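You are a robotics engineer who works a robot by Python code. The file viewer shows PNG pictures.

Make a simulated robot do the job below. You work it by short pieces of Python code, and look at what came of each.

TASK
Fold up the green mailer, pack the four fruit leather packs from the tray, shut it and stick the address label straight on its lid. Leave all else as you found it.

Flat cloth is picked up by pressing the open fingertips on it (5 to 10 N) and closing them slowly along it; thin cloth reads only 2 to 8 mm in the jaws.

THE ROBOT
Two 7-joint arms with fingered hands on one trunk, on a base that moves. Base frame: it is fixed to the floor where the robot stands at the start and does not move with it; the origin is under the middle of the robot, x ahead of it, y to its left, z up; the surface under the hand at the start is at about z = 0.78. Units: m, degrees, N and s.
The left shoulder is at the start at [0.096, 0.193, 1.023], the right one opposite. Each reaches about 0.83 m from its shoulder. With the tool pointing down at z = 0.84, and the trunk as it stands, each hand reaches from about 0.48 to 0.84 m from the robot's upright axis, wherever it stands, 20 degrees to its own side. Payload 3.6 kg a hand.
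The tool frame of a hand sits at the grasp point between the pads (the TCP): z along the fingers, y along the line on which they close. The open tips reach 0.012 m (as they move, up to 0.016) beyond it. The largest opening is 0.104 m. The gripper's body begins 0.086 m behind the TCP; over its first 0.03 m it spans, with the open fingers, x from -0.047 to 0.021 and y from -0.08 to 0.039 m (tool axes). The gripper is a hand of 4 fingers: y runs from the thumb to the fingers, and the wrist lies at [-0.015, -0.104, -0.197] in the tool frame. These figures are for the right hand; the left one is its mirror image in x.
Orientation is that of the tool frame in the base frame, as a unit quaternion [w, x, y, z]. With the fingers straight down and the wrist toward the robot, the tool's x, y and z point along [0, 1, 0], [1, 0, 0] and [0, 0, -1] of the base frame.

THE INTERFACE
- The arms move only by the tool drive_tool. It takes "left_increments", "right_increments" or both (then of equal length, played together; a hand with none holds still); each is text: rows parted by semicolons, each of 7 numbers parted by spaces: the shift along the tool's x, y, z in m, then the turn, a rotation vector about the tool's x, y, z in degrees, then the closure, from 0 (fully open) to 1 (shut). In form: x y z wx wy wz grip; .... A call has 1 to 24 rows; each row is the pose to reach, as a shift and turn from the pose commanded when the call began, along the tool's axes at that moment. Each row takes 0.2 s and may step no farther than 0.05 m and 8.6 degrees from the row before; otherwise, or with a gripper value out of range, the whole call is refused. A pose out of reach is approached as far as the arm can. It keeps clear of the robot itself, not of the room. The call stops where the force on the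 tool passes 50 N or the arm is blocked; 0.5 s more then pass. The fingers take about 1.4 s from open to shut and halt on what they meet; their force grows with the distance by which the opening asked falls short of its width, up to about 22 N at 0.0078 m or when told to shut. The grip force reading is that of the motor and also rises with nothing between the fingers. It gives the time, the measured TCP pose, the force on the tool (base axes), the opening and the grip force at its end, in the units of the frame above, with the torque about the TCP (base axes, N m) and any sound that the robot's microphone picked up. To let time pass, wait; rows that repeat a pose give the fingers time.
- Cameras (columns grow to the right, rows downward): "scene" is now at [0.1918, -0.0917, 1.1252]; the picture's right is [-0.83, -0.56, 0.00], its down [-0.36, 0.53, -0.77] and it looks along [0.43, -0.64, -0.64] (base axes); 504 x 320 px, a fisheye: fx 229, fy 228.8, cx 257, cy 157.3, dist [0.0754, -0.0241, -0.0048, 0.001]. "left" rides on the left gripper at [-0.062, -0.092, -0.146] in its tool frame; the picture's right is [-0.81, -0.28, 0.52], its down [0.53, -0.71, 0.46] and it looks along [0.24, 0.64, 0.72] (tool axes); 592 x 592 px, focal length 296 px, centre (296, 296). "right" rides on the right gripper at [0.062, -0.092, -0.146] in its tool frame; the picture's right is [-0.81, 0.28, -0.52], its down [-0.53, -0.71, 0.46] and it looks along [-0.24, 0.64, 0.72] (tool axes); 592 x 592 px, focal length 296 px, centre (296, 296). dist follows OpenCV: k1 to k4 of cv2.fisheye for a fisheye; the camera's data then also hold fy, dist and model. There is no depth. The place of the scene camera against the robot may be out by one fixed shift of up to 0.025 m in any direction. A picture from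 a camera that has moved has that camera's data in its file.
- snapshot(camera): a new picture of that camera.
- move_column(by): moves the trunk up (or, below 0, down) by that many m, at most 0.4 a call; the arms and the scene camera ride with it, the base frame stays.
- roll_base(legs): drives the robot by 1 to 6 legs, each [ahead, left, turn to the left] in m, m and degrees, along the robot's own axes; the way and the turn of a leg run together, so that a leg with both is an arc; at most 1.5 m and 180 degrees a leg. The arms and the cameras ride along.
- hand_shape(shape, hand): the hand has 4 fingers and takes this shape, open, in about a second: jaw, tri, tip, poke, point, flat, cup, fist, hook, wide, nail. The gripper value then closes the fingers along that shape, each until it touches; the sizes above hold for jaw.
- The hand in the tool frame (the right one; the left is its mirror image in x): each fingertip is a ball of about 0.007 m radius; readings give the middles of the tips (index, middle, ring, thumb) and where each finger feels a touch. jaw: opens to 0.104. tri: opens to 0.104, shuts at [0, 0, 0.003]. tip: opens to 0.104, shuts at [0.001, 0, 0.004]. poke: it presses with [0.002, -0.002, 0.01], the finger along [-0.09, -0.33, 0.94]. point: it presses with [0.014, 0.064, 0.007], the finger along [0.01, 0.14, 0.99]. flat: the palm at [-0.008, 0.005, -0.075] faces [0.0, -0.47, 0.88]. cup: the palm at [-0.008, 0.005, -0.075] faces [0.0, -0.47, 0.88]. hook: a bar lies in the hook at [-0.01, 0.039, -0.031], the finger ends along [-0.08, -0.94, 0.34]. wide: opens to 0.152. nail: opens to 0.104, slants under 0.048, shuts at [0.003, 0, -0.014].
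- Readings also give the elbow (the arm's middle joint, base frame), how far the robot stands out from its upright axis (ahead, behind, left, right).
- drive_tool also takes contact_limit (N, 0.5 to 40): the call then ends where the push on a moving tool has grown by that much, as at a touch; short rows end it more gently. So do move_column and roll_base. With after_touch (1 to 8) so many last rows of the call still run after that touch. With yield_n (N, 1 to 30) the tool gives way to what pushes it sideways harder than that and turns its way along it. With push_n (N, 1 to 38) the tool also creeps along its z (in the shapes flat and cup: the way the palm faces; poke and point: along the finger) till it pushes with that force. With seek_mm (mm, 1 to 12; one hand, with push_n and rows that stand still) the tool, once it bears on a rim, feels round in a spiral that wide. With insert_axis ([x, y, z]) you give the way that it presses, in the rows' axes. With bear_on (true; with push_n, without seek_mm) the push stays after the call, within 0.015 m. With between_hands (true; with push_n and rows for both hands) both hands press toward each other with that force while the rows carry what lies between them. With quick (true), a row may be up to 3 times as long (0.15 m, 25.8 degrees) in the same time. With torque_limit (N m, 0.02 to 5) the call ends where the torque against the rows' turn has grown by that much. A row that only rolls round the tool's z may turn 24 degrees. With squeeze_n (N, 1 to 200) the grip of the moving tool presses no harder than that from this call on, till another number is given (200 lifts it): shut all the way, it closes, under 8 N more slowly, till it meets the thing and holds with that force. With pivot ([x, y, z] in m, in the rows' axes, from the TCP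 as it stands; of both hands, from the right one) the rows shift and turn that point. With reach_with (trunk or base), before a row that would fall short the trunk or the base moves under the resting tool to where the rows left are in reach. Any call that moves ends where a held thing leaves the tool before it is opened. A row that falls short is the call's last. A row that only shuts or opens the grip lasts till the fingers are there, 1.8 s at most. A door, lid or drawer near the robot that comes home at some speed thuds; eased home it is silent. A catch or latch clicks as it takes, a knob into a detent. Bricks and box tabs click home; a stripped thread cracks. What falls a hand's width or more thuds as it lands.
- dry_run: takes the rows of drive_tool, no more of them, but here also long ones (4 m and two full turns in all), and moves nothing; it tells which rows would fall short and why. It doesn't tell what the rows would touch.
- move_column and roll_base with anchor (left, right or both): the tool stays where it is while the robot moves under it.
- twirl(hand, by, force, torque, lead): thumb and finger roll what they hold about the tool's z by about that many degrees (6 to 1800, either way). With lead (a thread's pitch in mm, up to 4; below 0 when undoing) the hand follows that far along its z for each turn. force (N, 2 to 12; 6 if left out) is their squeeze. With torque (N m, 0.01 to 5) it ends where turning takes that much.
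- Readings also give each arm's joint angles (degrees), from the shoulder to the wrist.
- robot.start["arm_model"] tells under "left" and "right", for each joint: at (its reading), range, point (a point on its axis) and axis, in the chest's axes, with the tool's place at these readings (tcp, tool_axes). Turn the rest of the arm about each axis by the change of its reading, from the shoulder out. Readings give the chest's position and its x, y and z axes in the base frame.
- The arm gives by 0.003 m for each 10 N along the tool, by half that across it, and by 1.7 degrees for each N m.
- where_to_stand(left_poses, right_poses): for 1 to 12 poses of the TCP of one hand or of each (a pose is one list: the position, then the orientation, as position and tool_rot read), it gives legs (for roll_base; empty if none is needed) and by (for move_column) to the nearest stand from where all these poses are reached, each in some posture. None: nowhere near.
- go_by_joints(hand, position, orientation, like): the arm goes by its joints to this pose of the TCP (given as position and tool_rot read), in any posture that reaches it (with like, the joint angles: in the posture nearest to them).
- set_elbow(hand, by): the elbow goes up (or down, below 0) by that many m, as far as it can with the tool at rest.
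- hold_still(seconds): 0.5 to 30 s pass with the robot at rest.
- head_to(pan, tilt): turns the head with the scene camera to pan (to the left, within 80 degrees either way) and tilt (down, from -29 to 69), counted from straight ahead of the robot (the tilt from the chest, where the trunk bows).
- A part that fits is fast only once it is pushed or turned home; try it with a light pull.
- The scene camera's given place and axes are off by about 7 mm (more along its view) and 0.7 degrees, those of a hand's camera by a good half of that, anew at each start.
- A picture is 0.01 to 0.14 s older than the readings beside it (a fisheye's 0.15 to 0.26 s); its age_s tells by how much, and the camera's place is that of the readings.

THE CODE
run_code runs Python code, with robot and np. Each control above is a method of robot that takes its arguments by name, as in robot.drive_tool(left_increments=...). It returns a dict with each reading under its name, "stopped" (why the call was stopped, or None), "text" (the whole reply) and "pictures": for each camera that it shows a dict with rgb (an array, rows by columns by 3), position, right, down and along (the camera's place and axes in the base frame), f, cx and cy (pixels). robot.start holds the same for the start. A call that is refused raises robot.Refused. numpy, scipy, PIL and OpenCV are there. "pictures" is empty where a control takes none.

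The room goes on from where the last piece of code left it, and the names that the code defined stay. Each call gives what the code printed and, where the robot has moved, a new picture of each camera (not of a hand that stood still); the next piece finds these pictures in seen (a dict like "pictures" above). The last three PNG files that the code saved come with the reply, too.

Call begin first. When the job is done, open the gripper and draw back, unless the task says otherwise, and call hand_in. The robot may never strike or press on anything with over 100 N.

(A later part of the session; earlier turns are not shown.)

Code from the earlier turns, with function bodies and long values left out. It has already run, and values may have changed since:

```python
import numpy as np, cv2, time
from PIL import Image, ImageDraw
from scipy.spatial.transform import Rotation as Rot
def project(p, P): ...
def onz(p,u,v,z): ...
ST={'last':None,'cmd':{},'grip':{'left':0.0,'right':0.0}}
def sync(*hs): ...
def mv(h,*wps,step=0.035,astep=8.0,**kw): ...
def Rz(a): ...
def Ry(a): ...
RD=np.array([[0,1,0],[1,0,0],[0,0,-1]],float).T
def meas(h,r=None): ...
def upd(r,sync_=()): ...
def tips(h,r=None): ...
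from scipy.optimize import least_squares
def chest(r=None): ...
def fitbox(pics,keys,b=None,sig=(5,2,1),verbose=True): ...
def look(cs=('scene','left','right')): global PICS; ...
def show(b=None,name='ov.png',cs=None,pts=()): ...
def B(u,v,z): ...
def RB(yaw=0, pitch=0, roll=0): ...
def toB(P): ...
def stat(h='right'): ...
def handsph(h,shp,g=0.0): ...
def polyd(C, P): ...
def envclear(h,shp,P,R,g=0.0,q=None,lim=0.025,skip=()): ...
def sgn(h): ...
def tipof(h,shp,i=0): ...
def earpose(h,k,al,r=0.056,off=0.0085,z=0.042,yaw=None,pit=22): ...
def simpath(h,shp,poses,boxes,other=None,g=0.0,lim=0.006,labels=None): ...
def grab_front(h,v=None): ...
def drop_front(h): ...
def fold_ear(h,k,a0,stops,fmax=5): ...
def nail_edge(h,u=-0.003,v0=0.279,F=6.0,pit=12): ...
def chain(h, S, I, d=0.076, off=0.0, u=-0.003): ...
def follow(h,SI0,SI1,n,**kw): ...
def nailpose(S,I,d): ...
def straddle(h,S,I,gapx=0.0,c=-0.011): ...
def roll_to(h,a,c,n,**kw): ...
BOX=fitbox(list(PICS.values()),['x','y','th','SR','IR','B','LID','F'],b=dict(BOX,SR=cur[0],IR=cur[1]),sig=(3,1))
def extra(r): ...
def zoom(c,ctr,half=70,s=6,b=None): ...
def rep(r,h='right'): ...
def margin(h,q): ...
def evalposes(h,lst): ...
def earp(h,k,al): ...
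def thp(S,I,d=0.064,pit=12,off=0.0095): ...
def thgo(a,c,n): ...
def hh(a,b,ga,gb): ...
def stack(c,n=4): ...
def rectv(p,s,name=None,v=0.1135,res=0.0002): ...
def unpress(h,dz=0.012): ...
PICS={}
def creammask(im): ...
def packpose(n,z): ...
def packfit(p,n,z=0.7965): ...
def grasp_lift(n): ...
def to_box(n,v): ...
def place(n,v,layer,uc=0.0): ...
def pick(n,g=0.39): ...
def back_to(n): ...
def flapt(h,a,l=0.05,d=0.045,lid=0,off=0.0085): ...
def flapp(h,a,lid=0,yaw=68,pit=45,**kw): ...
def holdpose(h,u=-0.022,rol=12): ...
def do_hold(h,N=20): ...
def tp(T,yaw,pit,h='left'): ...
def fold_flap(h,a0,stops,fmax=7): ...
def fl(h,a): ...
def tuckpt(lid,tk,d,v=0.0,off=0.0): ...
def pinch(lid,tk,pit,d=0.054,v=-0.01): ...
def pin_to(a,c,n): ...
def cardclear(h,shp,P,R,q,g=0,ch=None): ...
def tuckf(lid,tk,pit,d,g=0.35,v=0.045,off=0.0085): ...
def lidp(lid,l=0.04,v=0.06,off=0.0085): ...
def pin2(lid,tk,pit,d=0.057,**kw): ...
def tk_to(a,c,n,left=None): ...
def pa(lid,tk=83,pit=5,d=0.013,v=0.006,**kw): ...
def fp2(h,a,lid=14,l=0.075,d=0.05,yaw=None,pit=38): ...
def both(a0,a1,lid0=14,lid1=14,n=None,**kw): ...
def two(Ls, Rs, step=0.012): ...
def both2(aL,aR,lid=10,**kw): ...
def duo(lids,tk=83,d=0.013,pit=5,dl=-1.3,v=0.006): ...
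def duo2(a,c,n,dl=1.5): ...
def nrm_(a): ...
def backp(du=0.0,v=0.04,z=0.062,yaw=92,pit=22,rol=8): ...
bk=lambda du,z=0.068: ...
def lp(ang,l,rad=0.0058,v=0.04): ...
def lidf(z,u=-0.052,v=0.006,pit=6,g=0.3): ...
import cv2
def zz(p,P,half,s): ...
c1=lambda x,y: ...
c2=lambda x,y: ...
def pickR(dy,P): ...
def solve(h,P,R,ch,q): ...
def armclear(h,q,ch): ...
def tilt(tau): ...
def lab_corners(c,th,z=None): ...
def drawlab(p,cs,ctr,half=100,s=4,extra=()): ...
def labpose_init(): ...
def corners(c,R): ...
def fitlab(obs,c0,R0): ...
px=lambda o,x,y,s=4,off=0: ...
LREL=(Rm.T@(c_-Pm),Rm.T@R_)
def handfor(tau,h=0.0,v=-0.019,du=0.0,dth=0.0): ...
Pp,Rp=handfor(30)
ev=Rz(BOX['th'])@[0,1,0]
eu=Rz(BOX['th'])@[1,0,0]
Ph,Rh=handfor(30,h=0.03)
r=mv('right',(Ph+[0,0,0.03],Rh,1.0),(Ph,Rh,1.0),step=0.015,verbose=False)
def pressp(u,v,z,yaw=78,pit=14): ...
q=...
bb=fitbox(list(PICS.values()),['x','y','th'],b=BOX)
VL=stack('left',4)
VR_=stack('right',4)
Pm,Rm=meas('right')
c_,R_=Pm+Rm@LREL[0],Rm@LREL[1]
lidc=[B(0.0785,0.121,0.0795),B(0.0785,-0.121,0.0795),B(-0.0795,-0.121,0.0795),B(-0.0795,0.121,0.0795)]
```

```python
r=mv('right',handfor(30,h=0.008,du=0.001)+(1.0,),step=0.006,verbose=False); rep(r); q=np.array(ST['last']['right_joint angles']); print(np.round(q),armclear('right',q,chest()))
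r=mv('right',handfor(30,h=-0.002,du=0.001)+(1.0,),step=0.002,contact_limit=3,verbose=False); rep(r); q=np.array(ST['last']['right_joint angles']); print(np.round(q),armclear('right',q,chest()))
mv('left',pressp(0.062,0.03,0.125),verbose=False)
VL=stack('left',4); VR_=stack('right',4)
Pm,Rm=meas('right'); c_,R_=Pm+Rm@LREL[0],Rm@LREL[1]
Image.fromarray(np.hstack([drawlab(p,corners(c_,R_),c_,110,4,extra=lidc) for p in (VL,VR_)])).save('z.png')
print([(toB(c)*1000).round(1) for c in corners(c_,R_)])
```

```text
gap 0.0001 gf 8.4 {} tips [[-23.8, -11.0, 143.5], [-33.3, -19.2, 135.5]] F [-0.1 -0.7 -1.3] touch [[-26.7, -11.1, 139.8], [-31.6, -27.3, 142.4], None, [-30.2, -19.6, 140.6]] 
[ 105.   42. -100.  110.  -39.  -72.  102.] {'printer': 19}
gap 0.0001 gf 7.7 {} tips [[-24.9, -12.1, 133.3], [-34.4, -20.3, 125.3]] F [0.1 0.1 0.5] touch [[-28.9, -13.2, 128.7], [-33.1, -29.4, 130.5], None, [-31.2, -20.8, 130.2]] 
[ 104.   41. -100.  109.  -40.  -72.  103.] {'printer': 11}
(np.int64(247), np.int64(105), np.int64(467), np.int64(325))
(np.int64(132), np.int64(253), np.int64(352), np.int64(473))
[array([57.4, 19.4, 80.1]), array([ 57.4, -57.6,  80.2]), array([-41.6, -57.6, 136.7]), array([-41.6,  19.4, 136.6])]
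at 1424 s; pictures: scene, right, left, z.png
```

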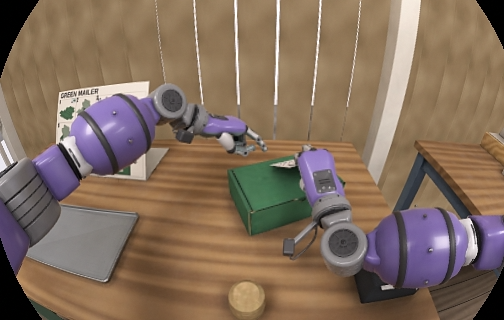

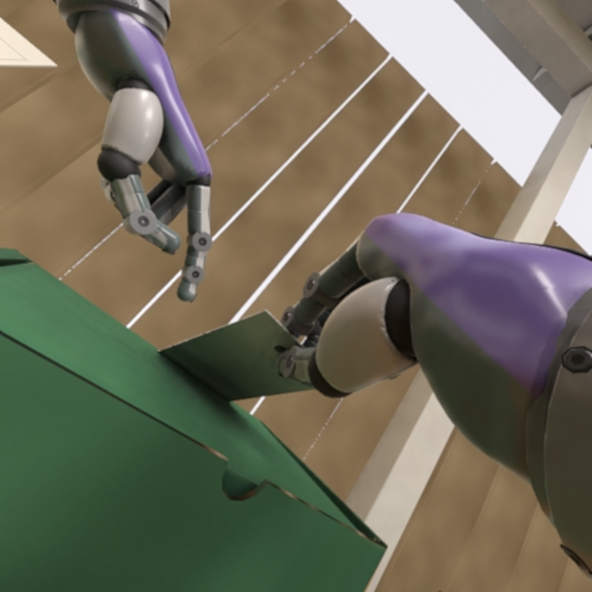

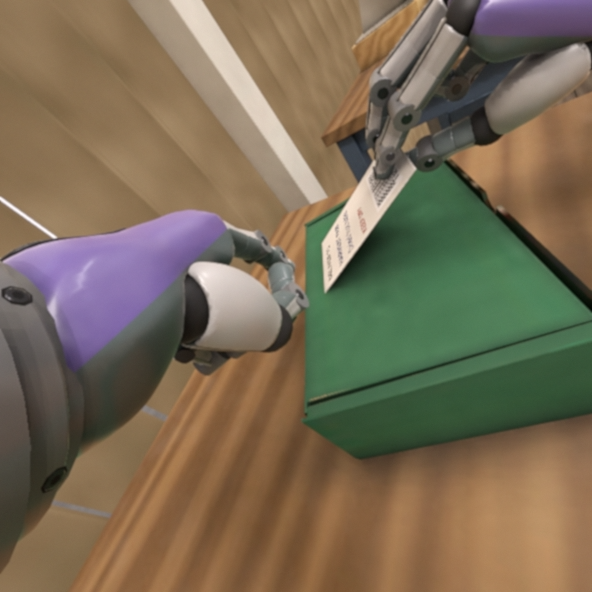

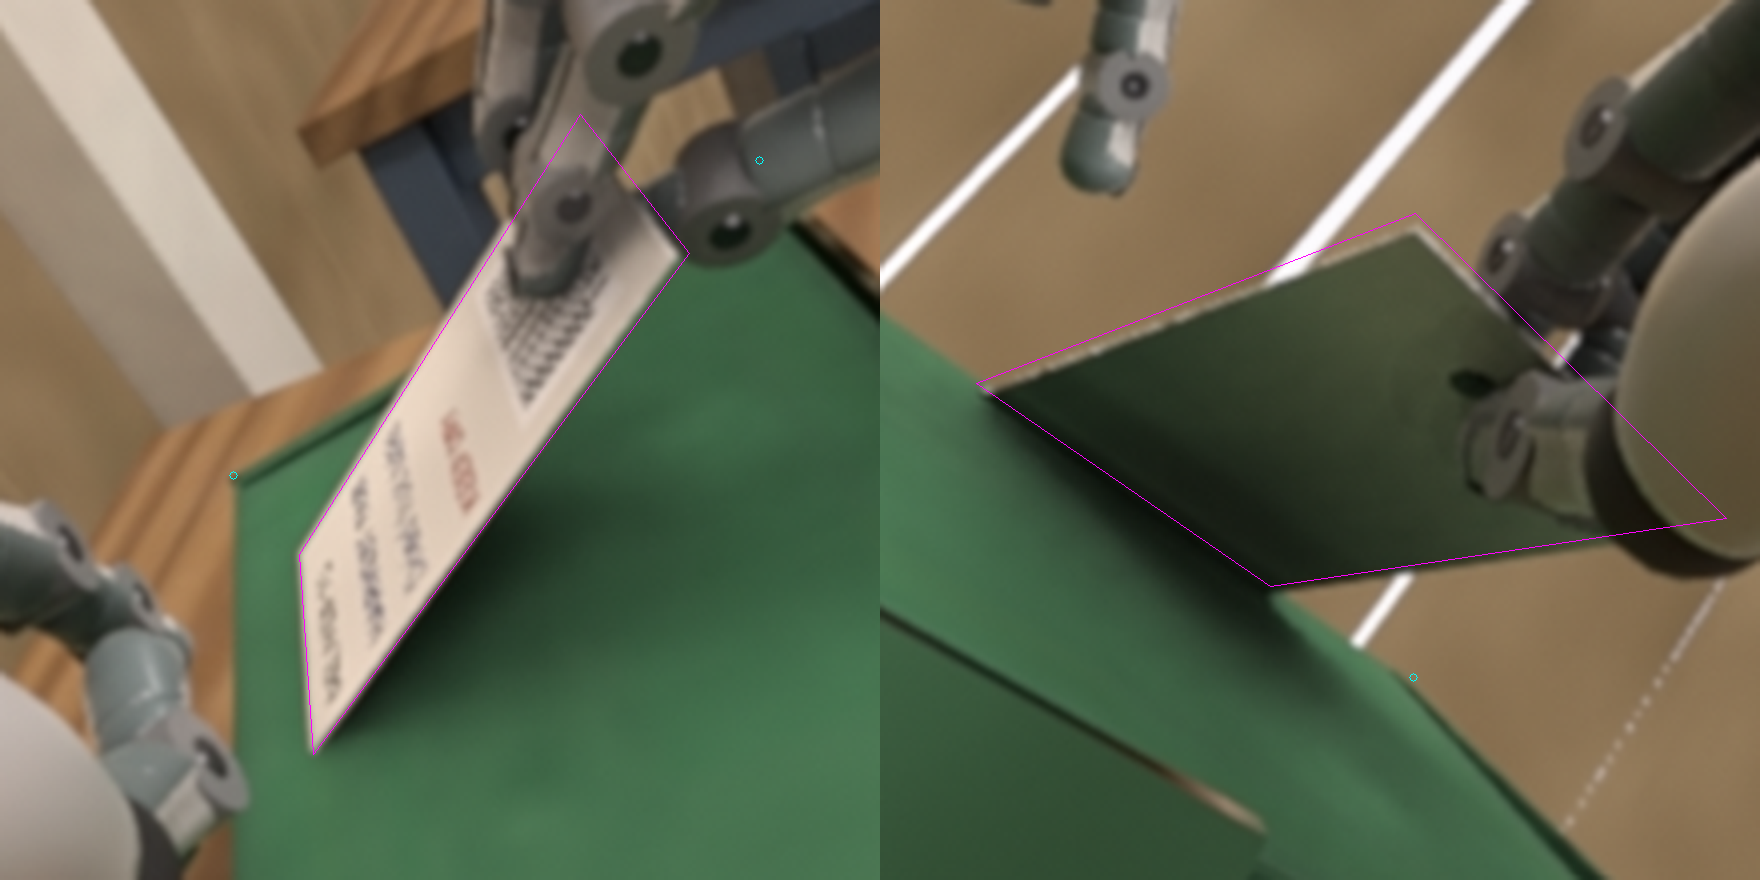

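```python
mv('left',pressp(0.052,-0.019,0.112),pressp(0.052,-0.019,0.097),step=0.015,verbose=False); stat('left')
r=mv('left',pressp(0.052,-0.019,0.087),step=0.002,contact_limit=2,verbose=False); rep(r,'left'); stat('right')
VL=stack('left',2); VR_=stack('right',2)
Image.fromarray(np.hstack([drawlab(p,corners(c_,R_),c_,110,4,extra=lidc) for p in (VL,VR_)])).save('z.png')
```

```text
tips [[53.6, -21.4, 97.9], [42.1, 16.1, 115.9]] F [-0.5 -1.1 -0.3] touch None 
gap 0.0 gf 0.2 {} tips [[54.9, -20.1, 89.1], [43.3, 17.5, 107.1]] F [ 0.  -0.7  0. ] touch [[52.0, -20.1, 84.6], None, None, None] 
tips [[-24.7, -12.0, 133.5], [-34.1, -20.2, 125.5]] F [-0.5 -0.6  0.4] touch [[-27.8, -12.2, 129.5], [-34.0, -29.3, 131.6], None, [-30.1, -21.1, 130.9]] 
(np.int64(216), np.int64(106), np.int64(436), np.int64(326))
(np.int64(132), np.int64(253), np.int64(352), np.int64(473))
at 1427 s; pictures: scene, left, z.png
```

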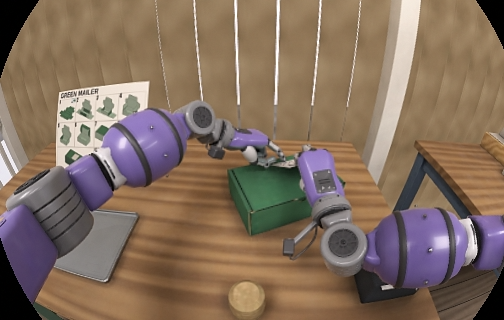

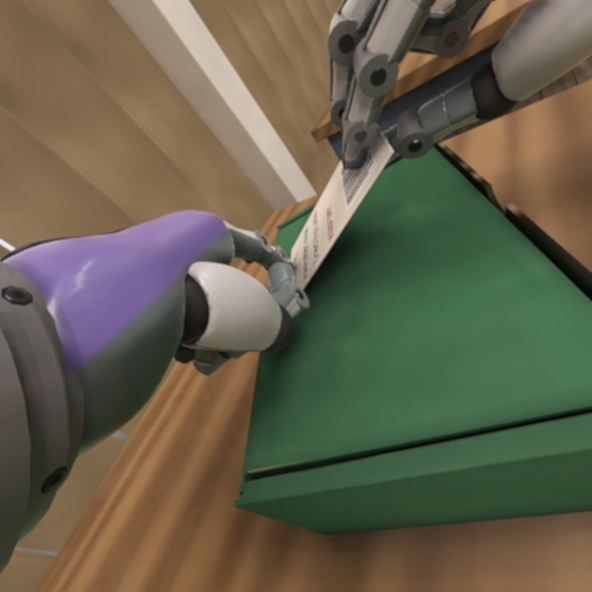

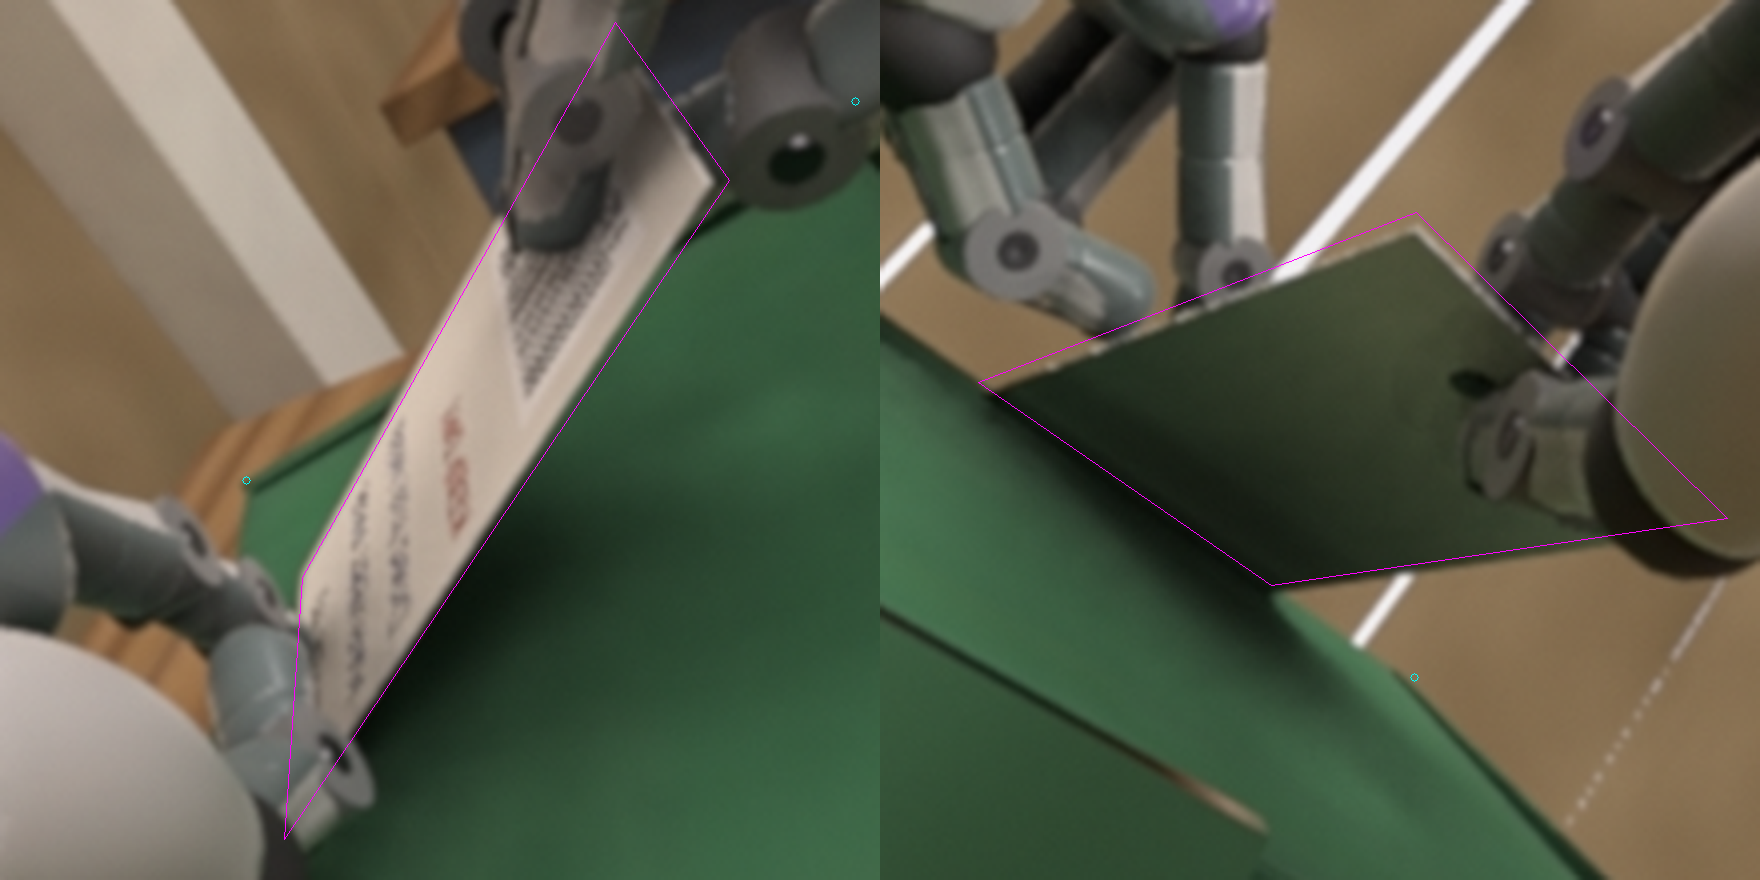

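```python
for yaw,pit in ((78,-5),(70,-5),(62,-6),(70,2)):
    P,R,_=pressp(0.047,-0.019,0.087,yaw=yaw,pit=pit); q,e1=solve('left',P,R,chest(),np.array(ST['last']['left_joint angles']))
    lab=corners(c_,R_); C_,r_=handsph('left','point',0); Cw=P+[0,0,0.006]+C_@R.T
    dl=polyd(Cw,np.array(lab))-r_; idx=np.argsort(dl)[:4]
    print(yaw,pit,np.round(q),round(e1,4),hh(('left','point',P,R),('right','jaw',*meas('right')),0,0.7),[(round(dl[i]*1000),(C_[i]*1000).round().tolist()) for i in idx])
```

```text
78 -5 [120.   3. -79.  29.  96. -65. -34.] 0.0 0.054 [(-1, [-14.0, 61.0, 0.0]), (6, [-14.0, 60.0, -8.0]), (13, [-13.0, 60.0, -16.0]), (20, [-12.0, 59.0, -24.0])]
70 -5 [120.   8. -83.  44.  91. -61. -16.] 0.0 0.052 [(-1, [-14.0, 61.0, 0.0]), (6, [-14.0, 60.0, -8.0]), (13, [-13.0, 60.0, -16.0]), (18, [-17.0, 31.0, -27.0])]
62 -6 [121.  10. -86.  50.  86. -60.  -1.] 0.0 0.048 [(-1, [-14.0, 61.0, 0.0]), (6, [-14.0, 60.0, -8.0]), (13, [-13.0, 60.0, -16.0]), (17, [-17.0, 31.0, -27.0])]
70 2 [117.  15. -82.  55.  89. -53. -12.] 0.0 0.051 [(-1, [-14.0, 61.0, 0.0]), (6, [-14.0, 60.0, -8.0]), (12, [-13.0, 60.0, -16.0]), (15, [-16.0, 17.0, -30.0])]
at 1427 s; pictures: none, as the robot has not moved
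```

```python
pp=lambda u,z,v=-0.019: pressp(u,v,z,yaw=68,pit=-5)
mv('left',pressp(0.053,-0.019,0.105),step=0.006,verbose=False)
mv('left',pp(0.048,0.106),astep=5,verbose=False); stat('left'); print(np.round(ST['last']['left_joint angles']))
tp_=toB(tips('left')[0]) if not isinstance(tips('left'),dict) else None
print(tp_)
```

```text
tips [[48.8, -18.0, 107.3], [34.4, 7.3, 136.7]] F [ 0.2  0.6 -0.5] touch None 
[122.   9. -84.  46.  91. -62. -11.]
[ 0.0488 -0.018   0.1073]
at 1430 s; pictures: scene, left
```

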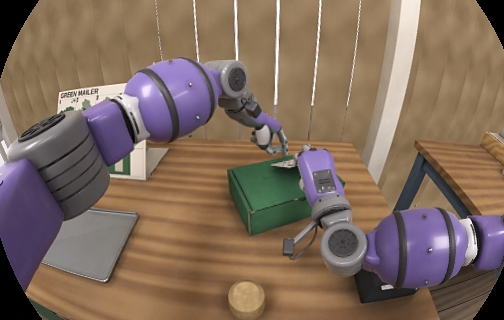

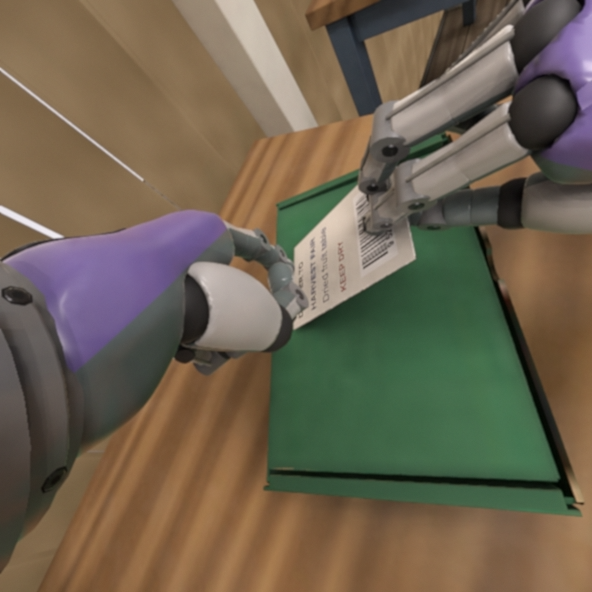

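```python
r=mv('left',pp(0.048,0.0905),step=0.003,contact_limit=2,verbose=False); rep(r,'left')
sync('left'); P,R=ST['cmd']['left']
r=mv('left',*[(P,R,0)]*8,push_n=3,bear_on=True,verbose=False); rep(r,'left'); stat('right')
Pr0,Rr0=ST['cmd']['right']
Rr1=Rot.from_rotvec(ev*np.radians(7)).as_matrix()@Rr0
for P,R in ((Pr0,Rr1),(Pr0-0.04*eu,Rr1),(Pr0-0.04*eu+[0,0,0.04],Rr1)):
    q,e1=solve('right',P,R,chest(),np.array(ST['last']['right_joint angles'])); print(np.round(q),e1,armclear('right',q,chest()),envclear('right','jaw',P,R,g=0.8,lim=0.03),hh(('left','point',*meas('left')),('right','jaw',P,R),0,0.8))
look()
```

```text
gap 0.0959 gf 0.1 {} tips [[49.0, -21.2, 91.5], [34.6, 6.5, 121.0]] F [-0.5  0.6  0.5] touch [[46.7, -22.3, 86.2], None, None, None] 
gap 0.0003 gf 0.1 {} tips [[50.0, -21.9, 90.3], [35.4, 6.0, 119.6]] F [-0.4  0.2  3.5] touch [[47.6, -25.1, 84.8], None, None, None] 
tips [[-24.6, -11.7, 133.1], [-33.5, -20.8, 125.3]] F [-0.2  0.1 -1.1] touch [[-27.4, -12.2, 128.9], [-32.8, -29.1, 131.9], None, [-30.9, -20.5, 130.5]] 
[ 107.   42. -100.  112.  -29.  -69.   96.] 3.2826397623685664e-07 {'printer': 34} {} 0.048
[ 106.   47. -101.  120.  -31.  -73.   95.] 4.967515513152839e-07 {'printer': 29} {} 0.084
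[111.  48. -99. 124. -25. -73.  91.] 7.466509948228469e-07 {} {} 0.072
at 1433 s; pictures: scene, left
```

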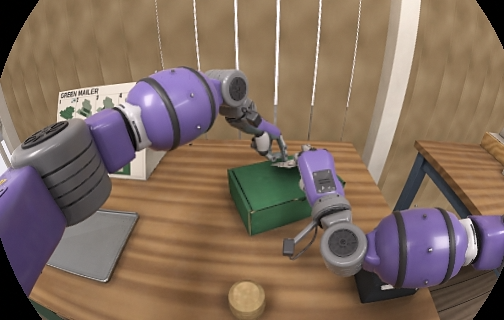

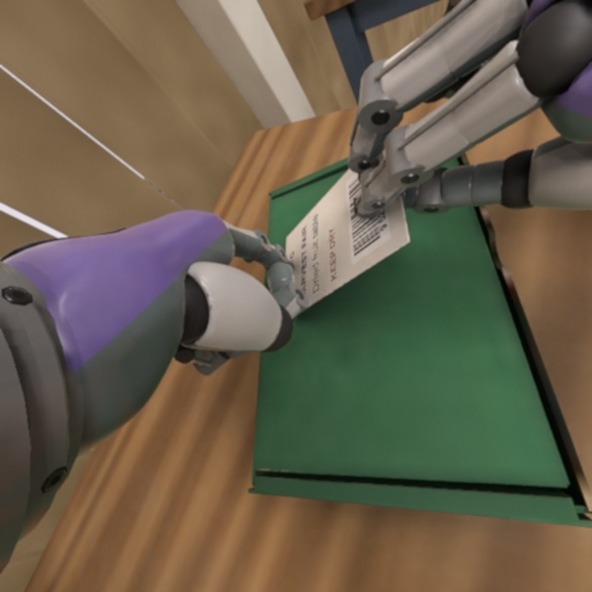

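```python
r=mv('right',(Pr0,Rr0,0.92),(Pr0,Rr0,0.85),(Pr0,Rr0,0.8),verbose=False); rep(r); stat('left')
r=mv('right',(Pr0-0.004*eu-[0,0,0.004],Rr1,0.8),step=0.002,astep=2,verbose=False); rep(r); stat('left')
r=mv('right',(Pr0-0.009*eu-[0,0,0.014],Rr1,0.8),step=0.002,astep=2,verbose=False); rep(r); stat('left')
q=np.array(ST['last']['right_joint angles']); print(armclear('right',q,chest()))
look()
flat=corners(B(0.001,-0.019,0.0793),Rz(BOX['th']))
Image.fromarray(np.hstack([drawlab(PICS[c],flat,B(0,-0.019,0.09),130,3,extra=lidc) for c in ('left','right')])).save('z.png')
```

```text
gap 0.0206 gf 0.1 {} tips [[-19.0, -12.8, 144.1], [-38.6, -20.4, 113.4]] F [-0.   0.1 -0.1] touch None 
tips [[50.2, -20.6, 91.9], [35.1, 6.0, 120.3]] F [-0.1 -0.5  1.7] touch [[46.5, -24.2, 86.6], None, None, None] 
gap 0.0207 gf 0.1 {} tips [[-21.0, -12.8, 138.2], [-44.3, -20.4, 110.1]] F [-0.1 -0.1  0.2] touch None 
tips [[49.5, -19.6, 90.4], [34.4, 7.0, 119.4]] F [1.  0.  1.4] touch [[46.4, -25.0, 85.1], None, None, None] 
gap 0.0207 gf 0.0 {} tips [[-26.6, -11.9, 128.5], [-50.0, -19.4, 100.4]] F [0.2 0.  0.7] touch None 
tips [[49.8, -20.9, 88.5], [34.9, 6.6, 117.5]] F [0.3 1.7 2.4] touch [[46.4, -24.7, 83.2], None, None, None] 
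{'printer': 21}
(np.int64(218), np.int64(120), np.int64(478), np.int64(380))
(np.int64(112), np.int64(229), np.int64(372), np.int64(489))
at 1438 s; pictures: scene, right, left, z.png
```

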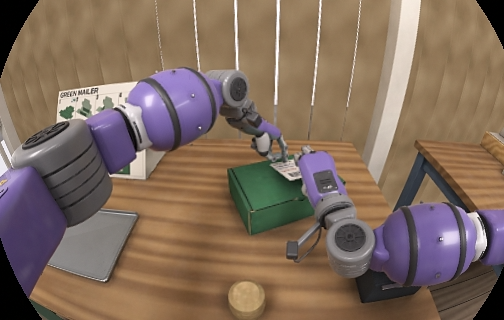

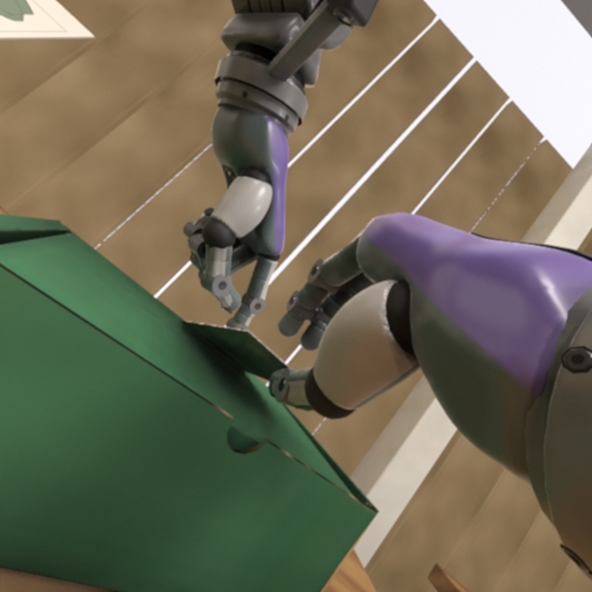

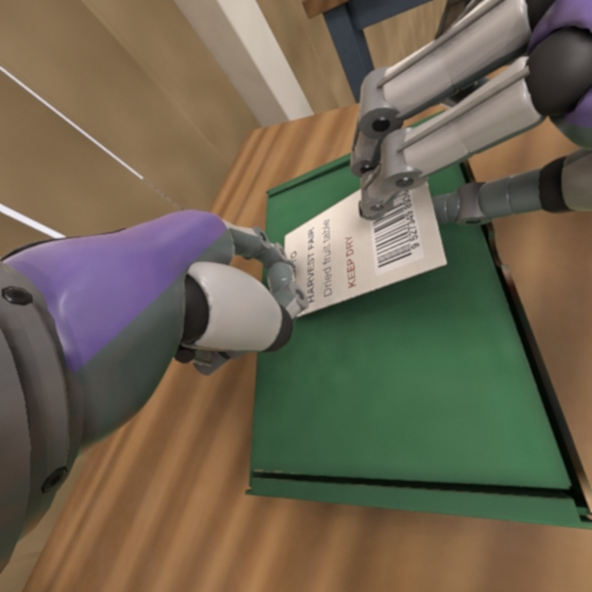

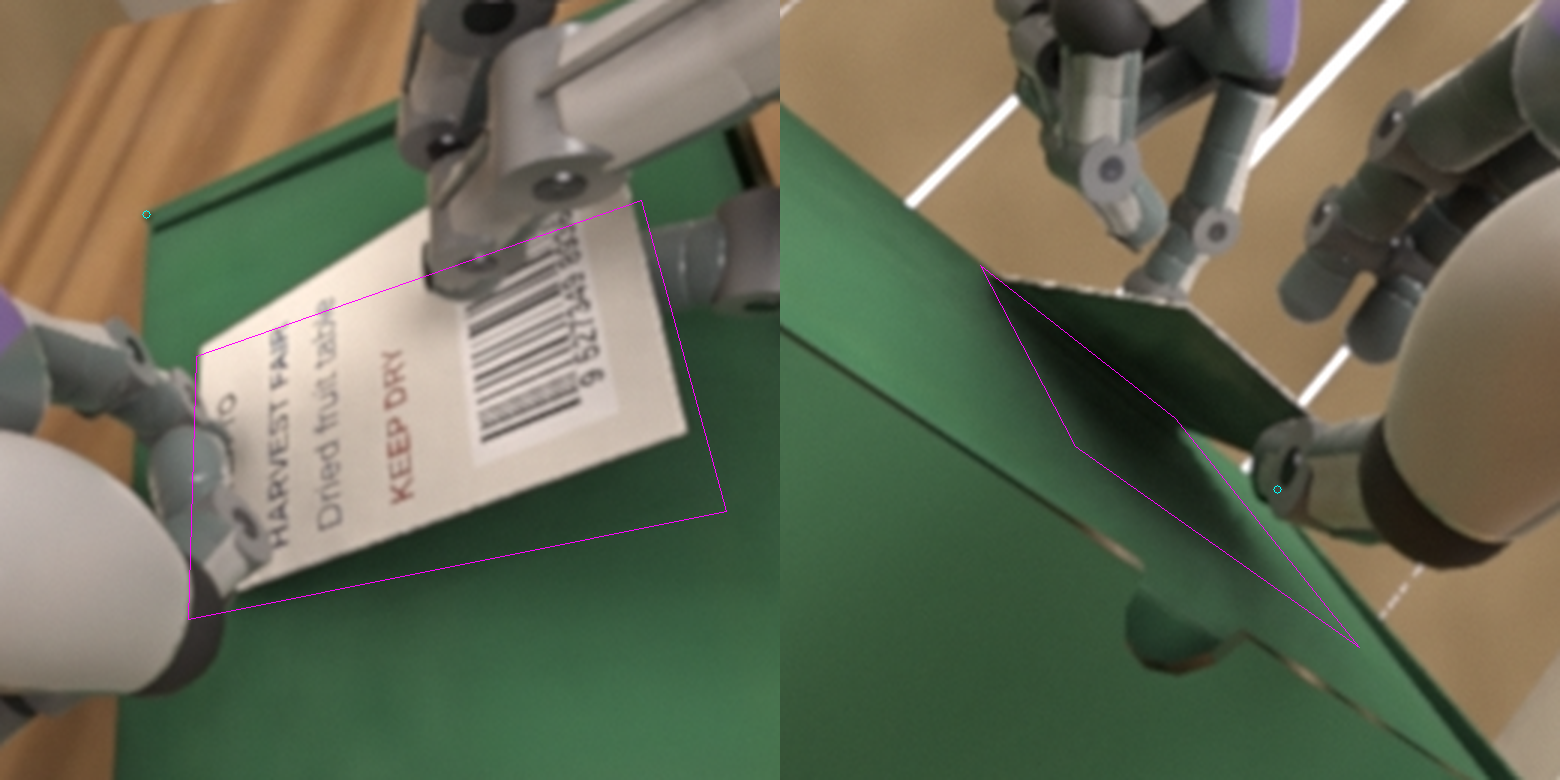

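```python
def fitlab2(pts,lines,x0):
    def mk(x):
        Rl_=Rz(BOX['th']+x[2])@Ry(x[3]); return corners(B(x[0],x[1],0.0795)-Rl_@[0.057,0,0],Rl_)
    def f(x):
        cs_=mk(x); o=[project(p,cs_[i])-np.array(uv) for p,i,uv in pts]
        for p,(i,j),uv in lines:
            a,b_=project(p,cs_[i]),project(p,cs_[j]); d=(b_-a)/np.linalg.norm(b_-a); w=np.array(uv)-a; o.append([d[0]*w[1]-d[1]*w[0]])
        return np.concatenate(o)
    s=least_squares(f,x0,x_scale=[0.001,0.001,1,1]); print(s.fun.round(1),s.x); return s.x
o=(218,120); pL=PICS['left']; pR=PICS['right']
fitlab2([(pL,1,px(o,199,348,3)),(pL,3,px(o,687,433,3))],[(pL,(0,3),px(o,237,590,3)),(pL,(1,2),px(o,425,208,3)),(pL,(2,3),px(o,630,187,3))],[0.058,-0.019,0,15])
fitlab2([(pL,1,px(o,199,348,3)),(pL,3,px(o,687,433,3)),(pR,0,px((112,229),997,277,3,780)),(pR,3,px((112,229),1187,301,3,780))],[(pL,(0,3),px(o,237,590,3)),(pL,(1,2),px(o,425,208,3)),(pL,(2,3),px(o,630,187,3))],[0.058,-0.019,0,15])
# box edges in the same left picture
for n,(x,y) in dict(bL=(249,491),bR=(268,191),lidbL=(254,471),lidfL=(571,490),lidbR=(269,196)).items(): print(n,(toB(onz(pL,x,y,0.78+0.079))*1000).round(1))
```

```text
[ 0.5 -0.5  0.3 -0.1 -0.2 -0.2 -0.7] [ 0.0572 -0.0218 -0.8452 14.7467]
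[ 0.9 -1.5 -0.5  1.5 -1.9 -1.5  2.   0.8  0.7 -0.6 -0.3] [ 0.0573 -0.0227 -1.5551 14.4952]
bL [ 76.2 119.1  79. ]
bR [  76.8 -120.5   79. ]
lidbL [ 73.4 108.9  79. ]
lidfL [-74.1 109.3  79. ]
lidbR [  75.2 -113.3   79. ]
at 1438 s; pictures: none, as the robot has not moved
```

```python
Pr1=Pr0-0.009*eu-[0,0,0.014]
r=mv('right',(Pr1-0.003*eu-[0,0,0.006],Rr1,0.8),step=0.0015,verbose=False); rep(r); stat('left')
r=mv('right',(Pr1-0.016*eu-[0,0,0.006]-0.0005*ev,Rr1,0.8),step=0.001,verbose=False); rep(r); stat('left')
r=mv('right',(Pr1-0.028*eu-[0,0,0.004],Rr1,0.8),step=0.003,verbose=False); rep(r); stat('left')
q=np.array(ST['last']['right_joint angles']); print(armclear('right',q,chest()))
look()
Image.fromarray(np.hstack([drawlab(PICS[c],flat,B(0,-0.019,0.09),130,3,extra=lidc) for c in ('left','right')])).save('z.png')
```

```text
gap 0.0207 gf 0.0 {} tips [[-31.1, -12.5, 123.2], [-54.4, -20.0, 95.1]] F [0.9 0.5 0.1] touch None 
tips [[50.4, -20.2, 86.6], [35.7, 7.1, 116.0]] F [ 0.5 -0.2  2.9] touch [[48.9, -25.2, 81.5], None, None, None] 
gap 0.0207 gf 0.0 {} tips [[-42.3, -13.3, 123.0], [-65.6, -20.8, 94.9]] F [-0.2  0.6  0.1] touch None 
tips [[48.7, -18.5, 85.0], [34.4, 6.9, 115.0]] F [0.5 1.  3.2] touch [[52.5, -21.3, 79.7], None, None, None] 
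gap 0.0207 gf 0.1 {} tips [[-54.9, -12.8, 124.9], [-78.1, -20.3, 96.8]] F [-0.1 -0.5  0.8] touch None 
tips [[48.9, -20.3, 85.3], [34.5, 7.2, 114.6]] F [-0.1  1.3  2.5] touch [[52.4, -22.8, 80.3], None, None, None] 
{'printer': 14}
(np.int64(216), np.int64(115), np.int64(476), np.int64(375))
(np.int64(103), np.int64(212), np.int64(363), np.int64(472))
at 1444 s; pictures: scene, right, z.png
```

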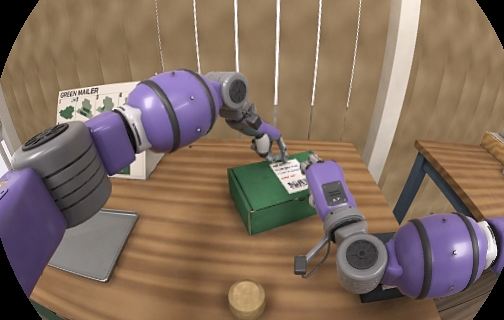

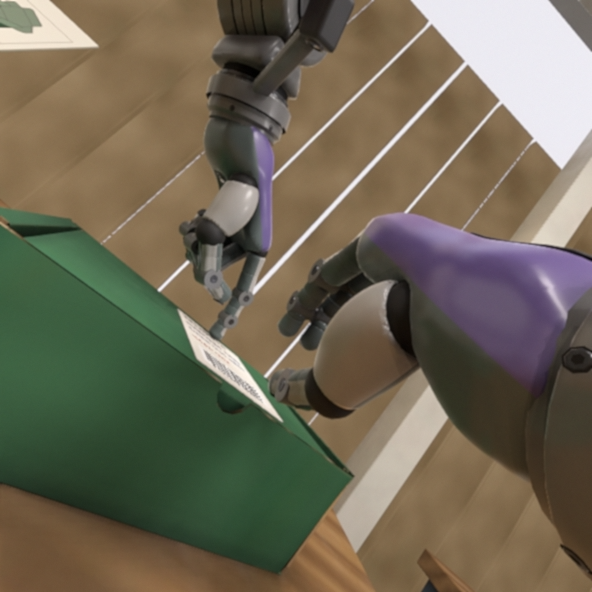

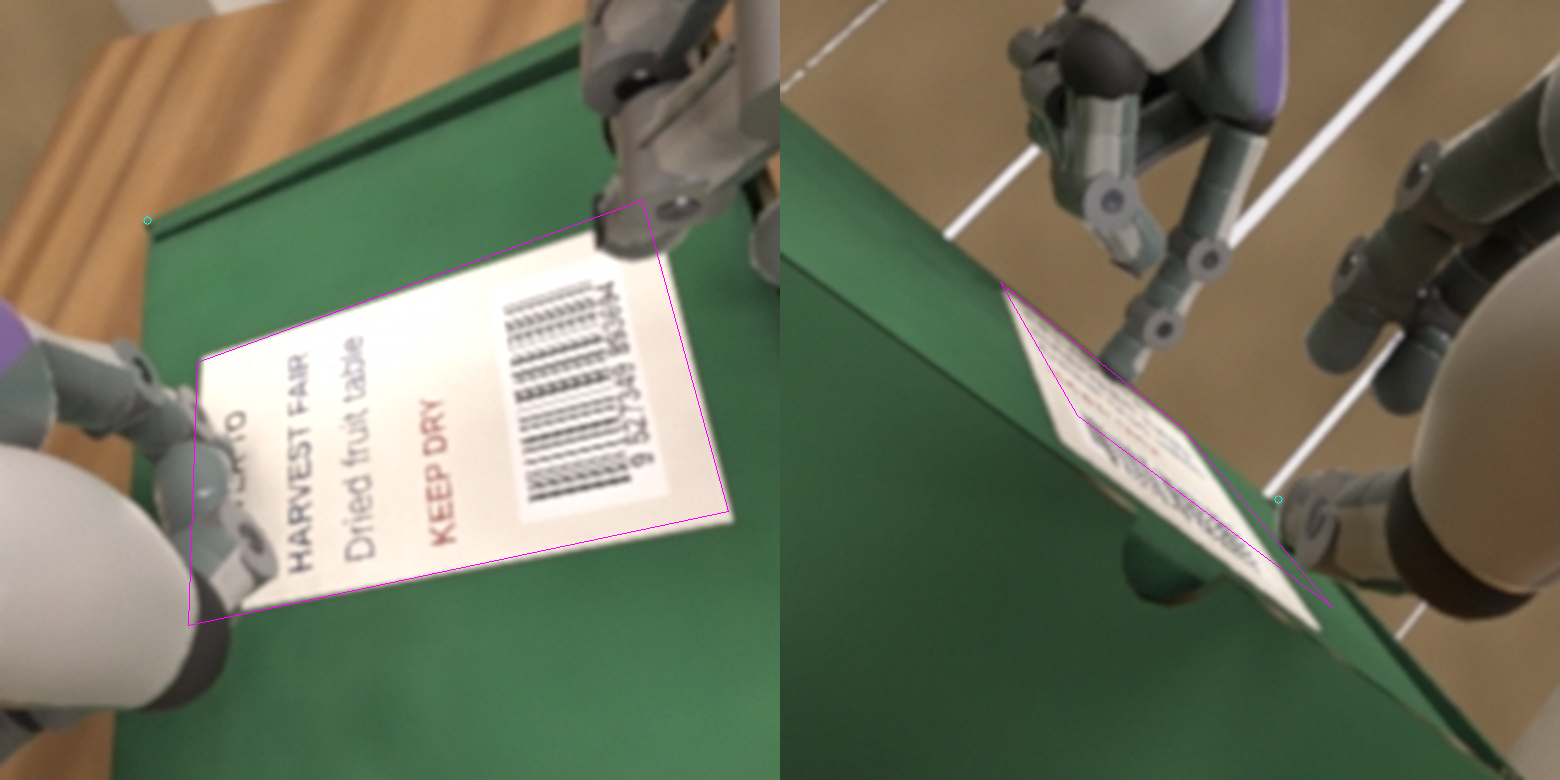

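```python
Pc,Rc=ST['cmd']['right']
mv('right',(Pc-0.01*eu+[0,0,0.06],Rc,0.8),step=0.015,verbose=False)
Pv,Rv=B(-0.02,-0.17,0.15),RB(-5,-5)
q,e1=solve('right',Pv,Rv,chest(),np.array(ST['last']['right_joint angles'])); print(np.round(q),e1,armclear('right',q,chest()),hh(('left','point',*meas('left')),('right','jaw',Pv,Rv),0,0.8))
mv('right',(B(-0.07,-0.12,0.18),RB(-12,30),0.8),(Pv,Rv,0.8),verbose=False); stat('left')
VR_=stack('right',4); VL=stack('left',4)
def top(p,z=0.0785,res=0.00035):
    V_,U_=np.meshgrid(np.arange(0.135,-0.135,-res),np.arange(0.095,-0.095,-res))
    Pw=np.stack([U_,V_,np.full_like(U_,z)],-1)@Rz(BOX['th']).T+[BOX['x'],BOX['y'],0.78]
    uv=project(p,Pw).astype(np.float32); return cv2.remap(np.clip(p['rgb'],0,255).astype(np.uint8),uv[...,0],uv[...,1],cv2.INTER_CUBIC)
Image.fromarray(np.hstack([top(VR_),top(VL)])).save('top.png')
```

```text
[130.  34. -93.  55.  91. -62.   5.] 1.5644241049149128e-05 {} 0.146
tips [[48.5, -19.6, 86.2], [34.5, 6.7, 114.9]] F [-1.   0.2  3.5] touch [[52.7, -22.2, 79.5], None, None, None]
at 1448 s; pictures: scene, right, left, top.png
```

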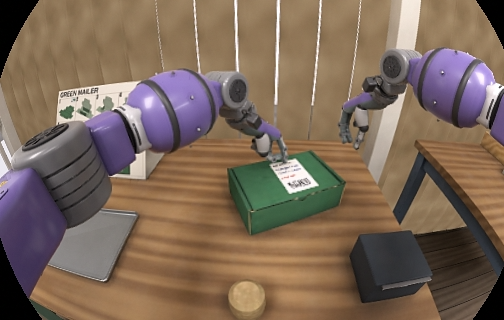

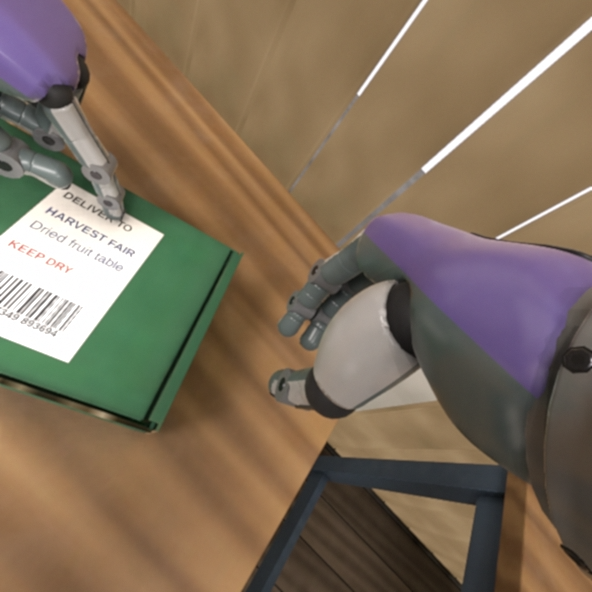

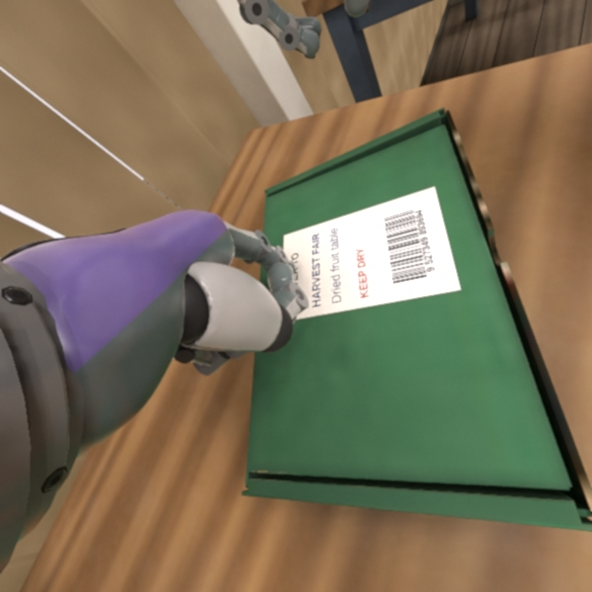

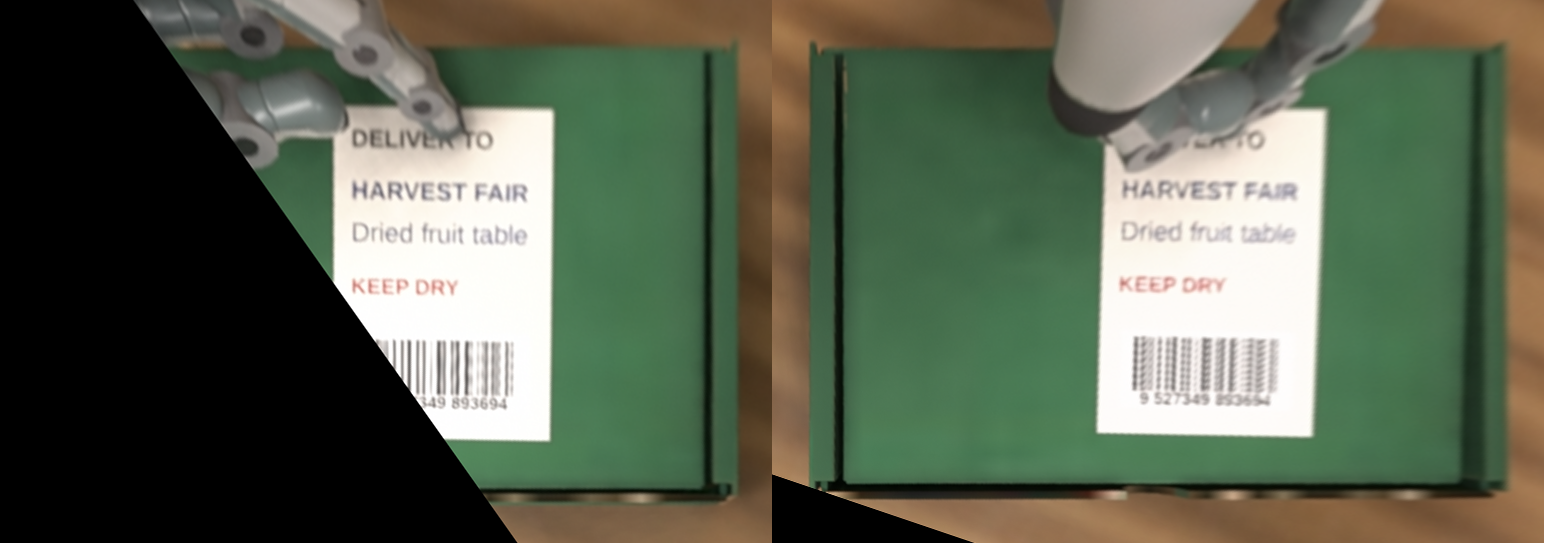

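```python
P,R=ST['cmd']['left']; sync('left'); P,R=ST['cmd']['left']
r=mv('left',*[(P,R,0)]*8,push_n=8,verbose=False); rep(r,'left')
unpress('left',0.014)
def dab(u,v,N=8):
    kw=dict(yaw=68,pit=-3)
    mv('left',pressp(u,v,0.098,**kw),verbose=False)
    mv('left',pressp(u,v,0.0835,**kw),step=0.004,contact_limit=2,verbose=False)
    sync('left'); P,R=ST['cmd']['left']
    r=mv('left',*[(P,R,0)]*9,push_n=N,verbose=False); print((u,v),end=' '); rep(r,'left')
    unpress('left',0.013)
dab(0.0,-0.020); dab(-0.045,-0.020)
VL=stack('left',2); VR_=stack('right',2)
Image.fromarray(np.hstack([top(VR_),top(VL)])).save('top.png')
```

```text
gap 0.0963 gf 0.1 {} tips [[49.3, -21.3, 86.0], [35.3, 5.4, 114.3]] F [-2.6  1.   8.7] touch [[54.5, -24.6, 80.7], None, None, None] 
gap 0.0963 gf 0.0 {} tips [[48.3, -19.4, 93.9], [34.5, 6.7, 122.9]] F [-1.  -0.7  0.3] touch None 
(0.0, -0.02) gap 0.0 gf 0.1 {} tips [[0.4, -24.1, 83.8], [-14.1, 4.4, 111.4]] F [-0.4  2.7  7.4] touch [[5.7, -27.2, 78.2], None, None, None] 
gap 0.0956 gf 0.1 {} tips [[1.3, -22.3, 88.5], [-13.2, 4.8, 117.3]] F [-0.7 -0.3 -0.7] touch None 
(-0.045, -0.02) gap 0.0001 gf 0.0 {} tips [[-42.6, -21.2, 81.9], [-58.5, 6.0, 109.5]] F [-0.9  3.4  8.3] touch [[-39.0, -24.9, 77.2], None, None, None] 
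gap 0.0001 gf 0.1 {} tips [[-42.9, -21.4, 89.7], [-58.7, 5.2, 117.9]] F [0.4 0.4 0. ] touch None
at 1462 s; pictures: scene, left, top.png
```

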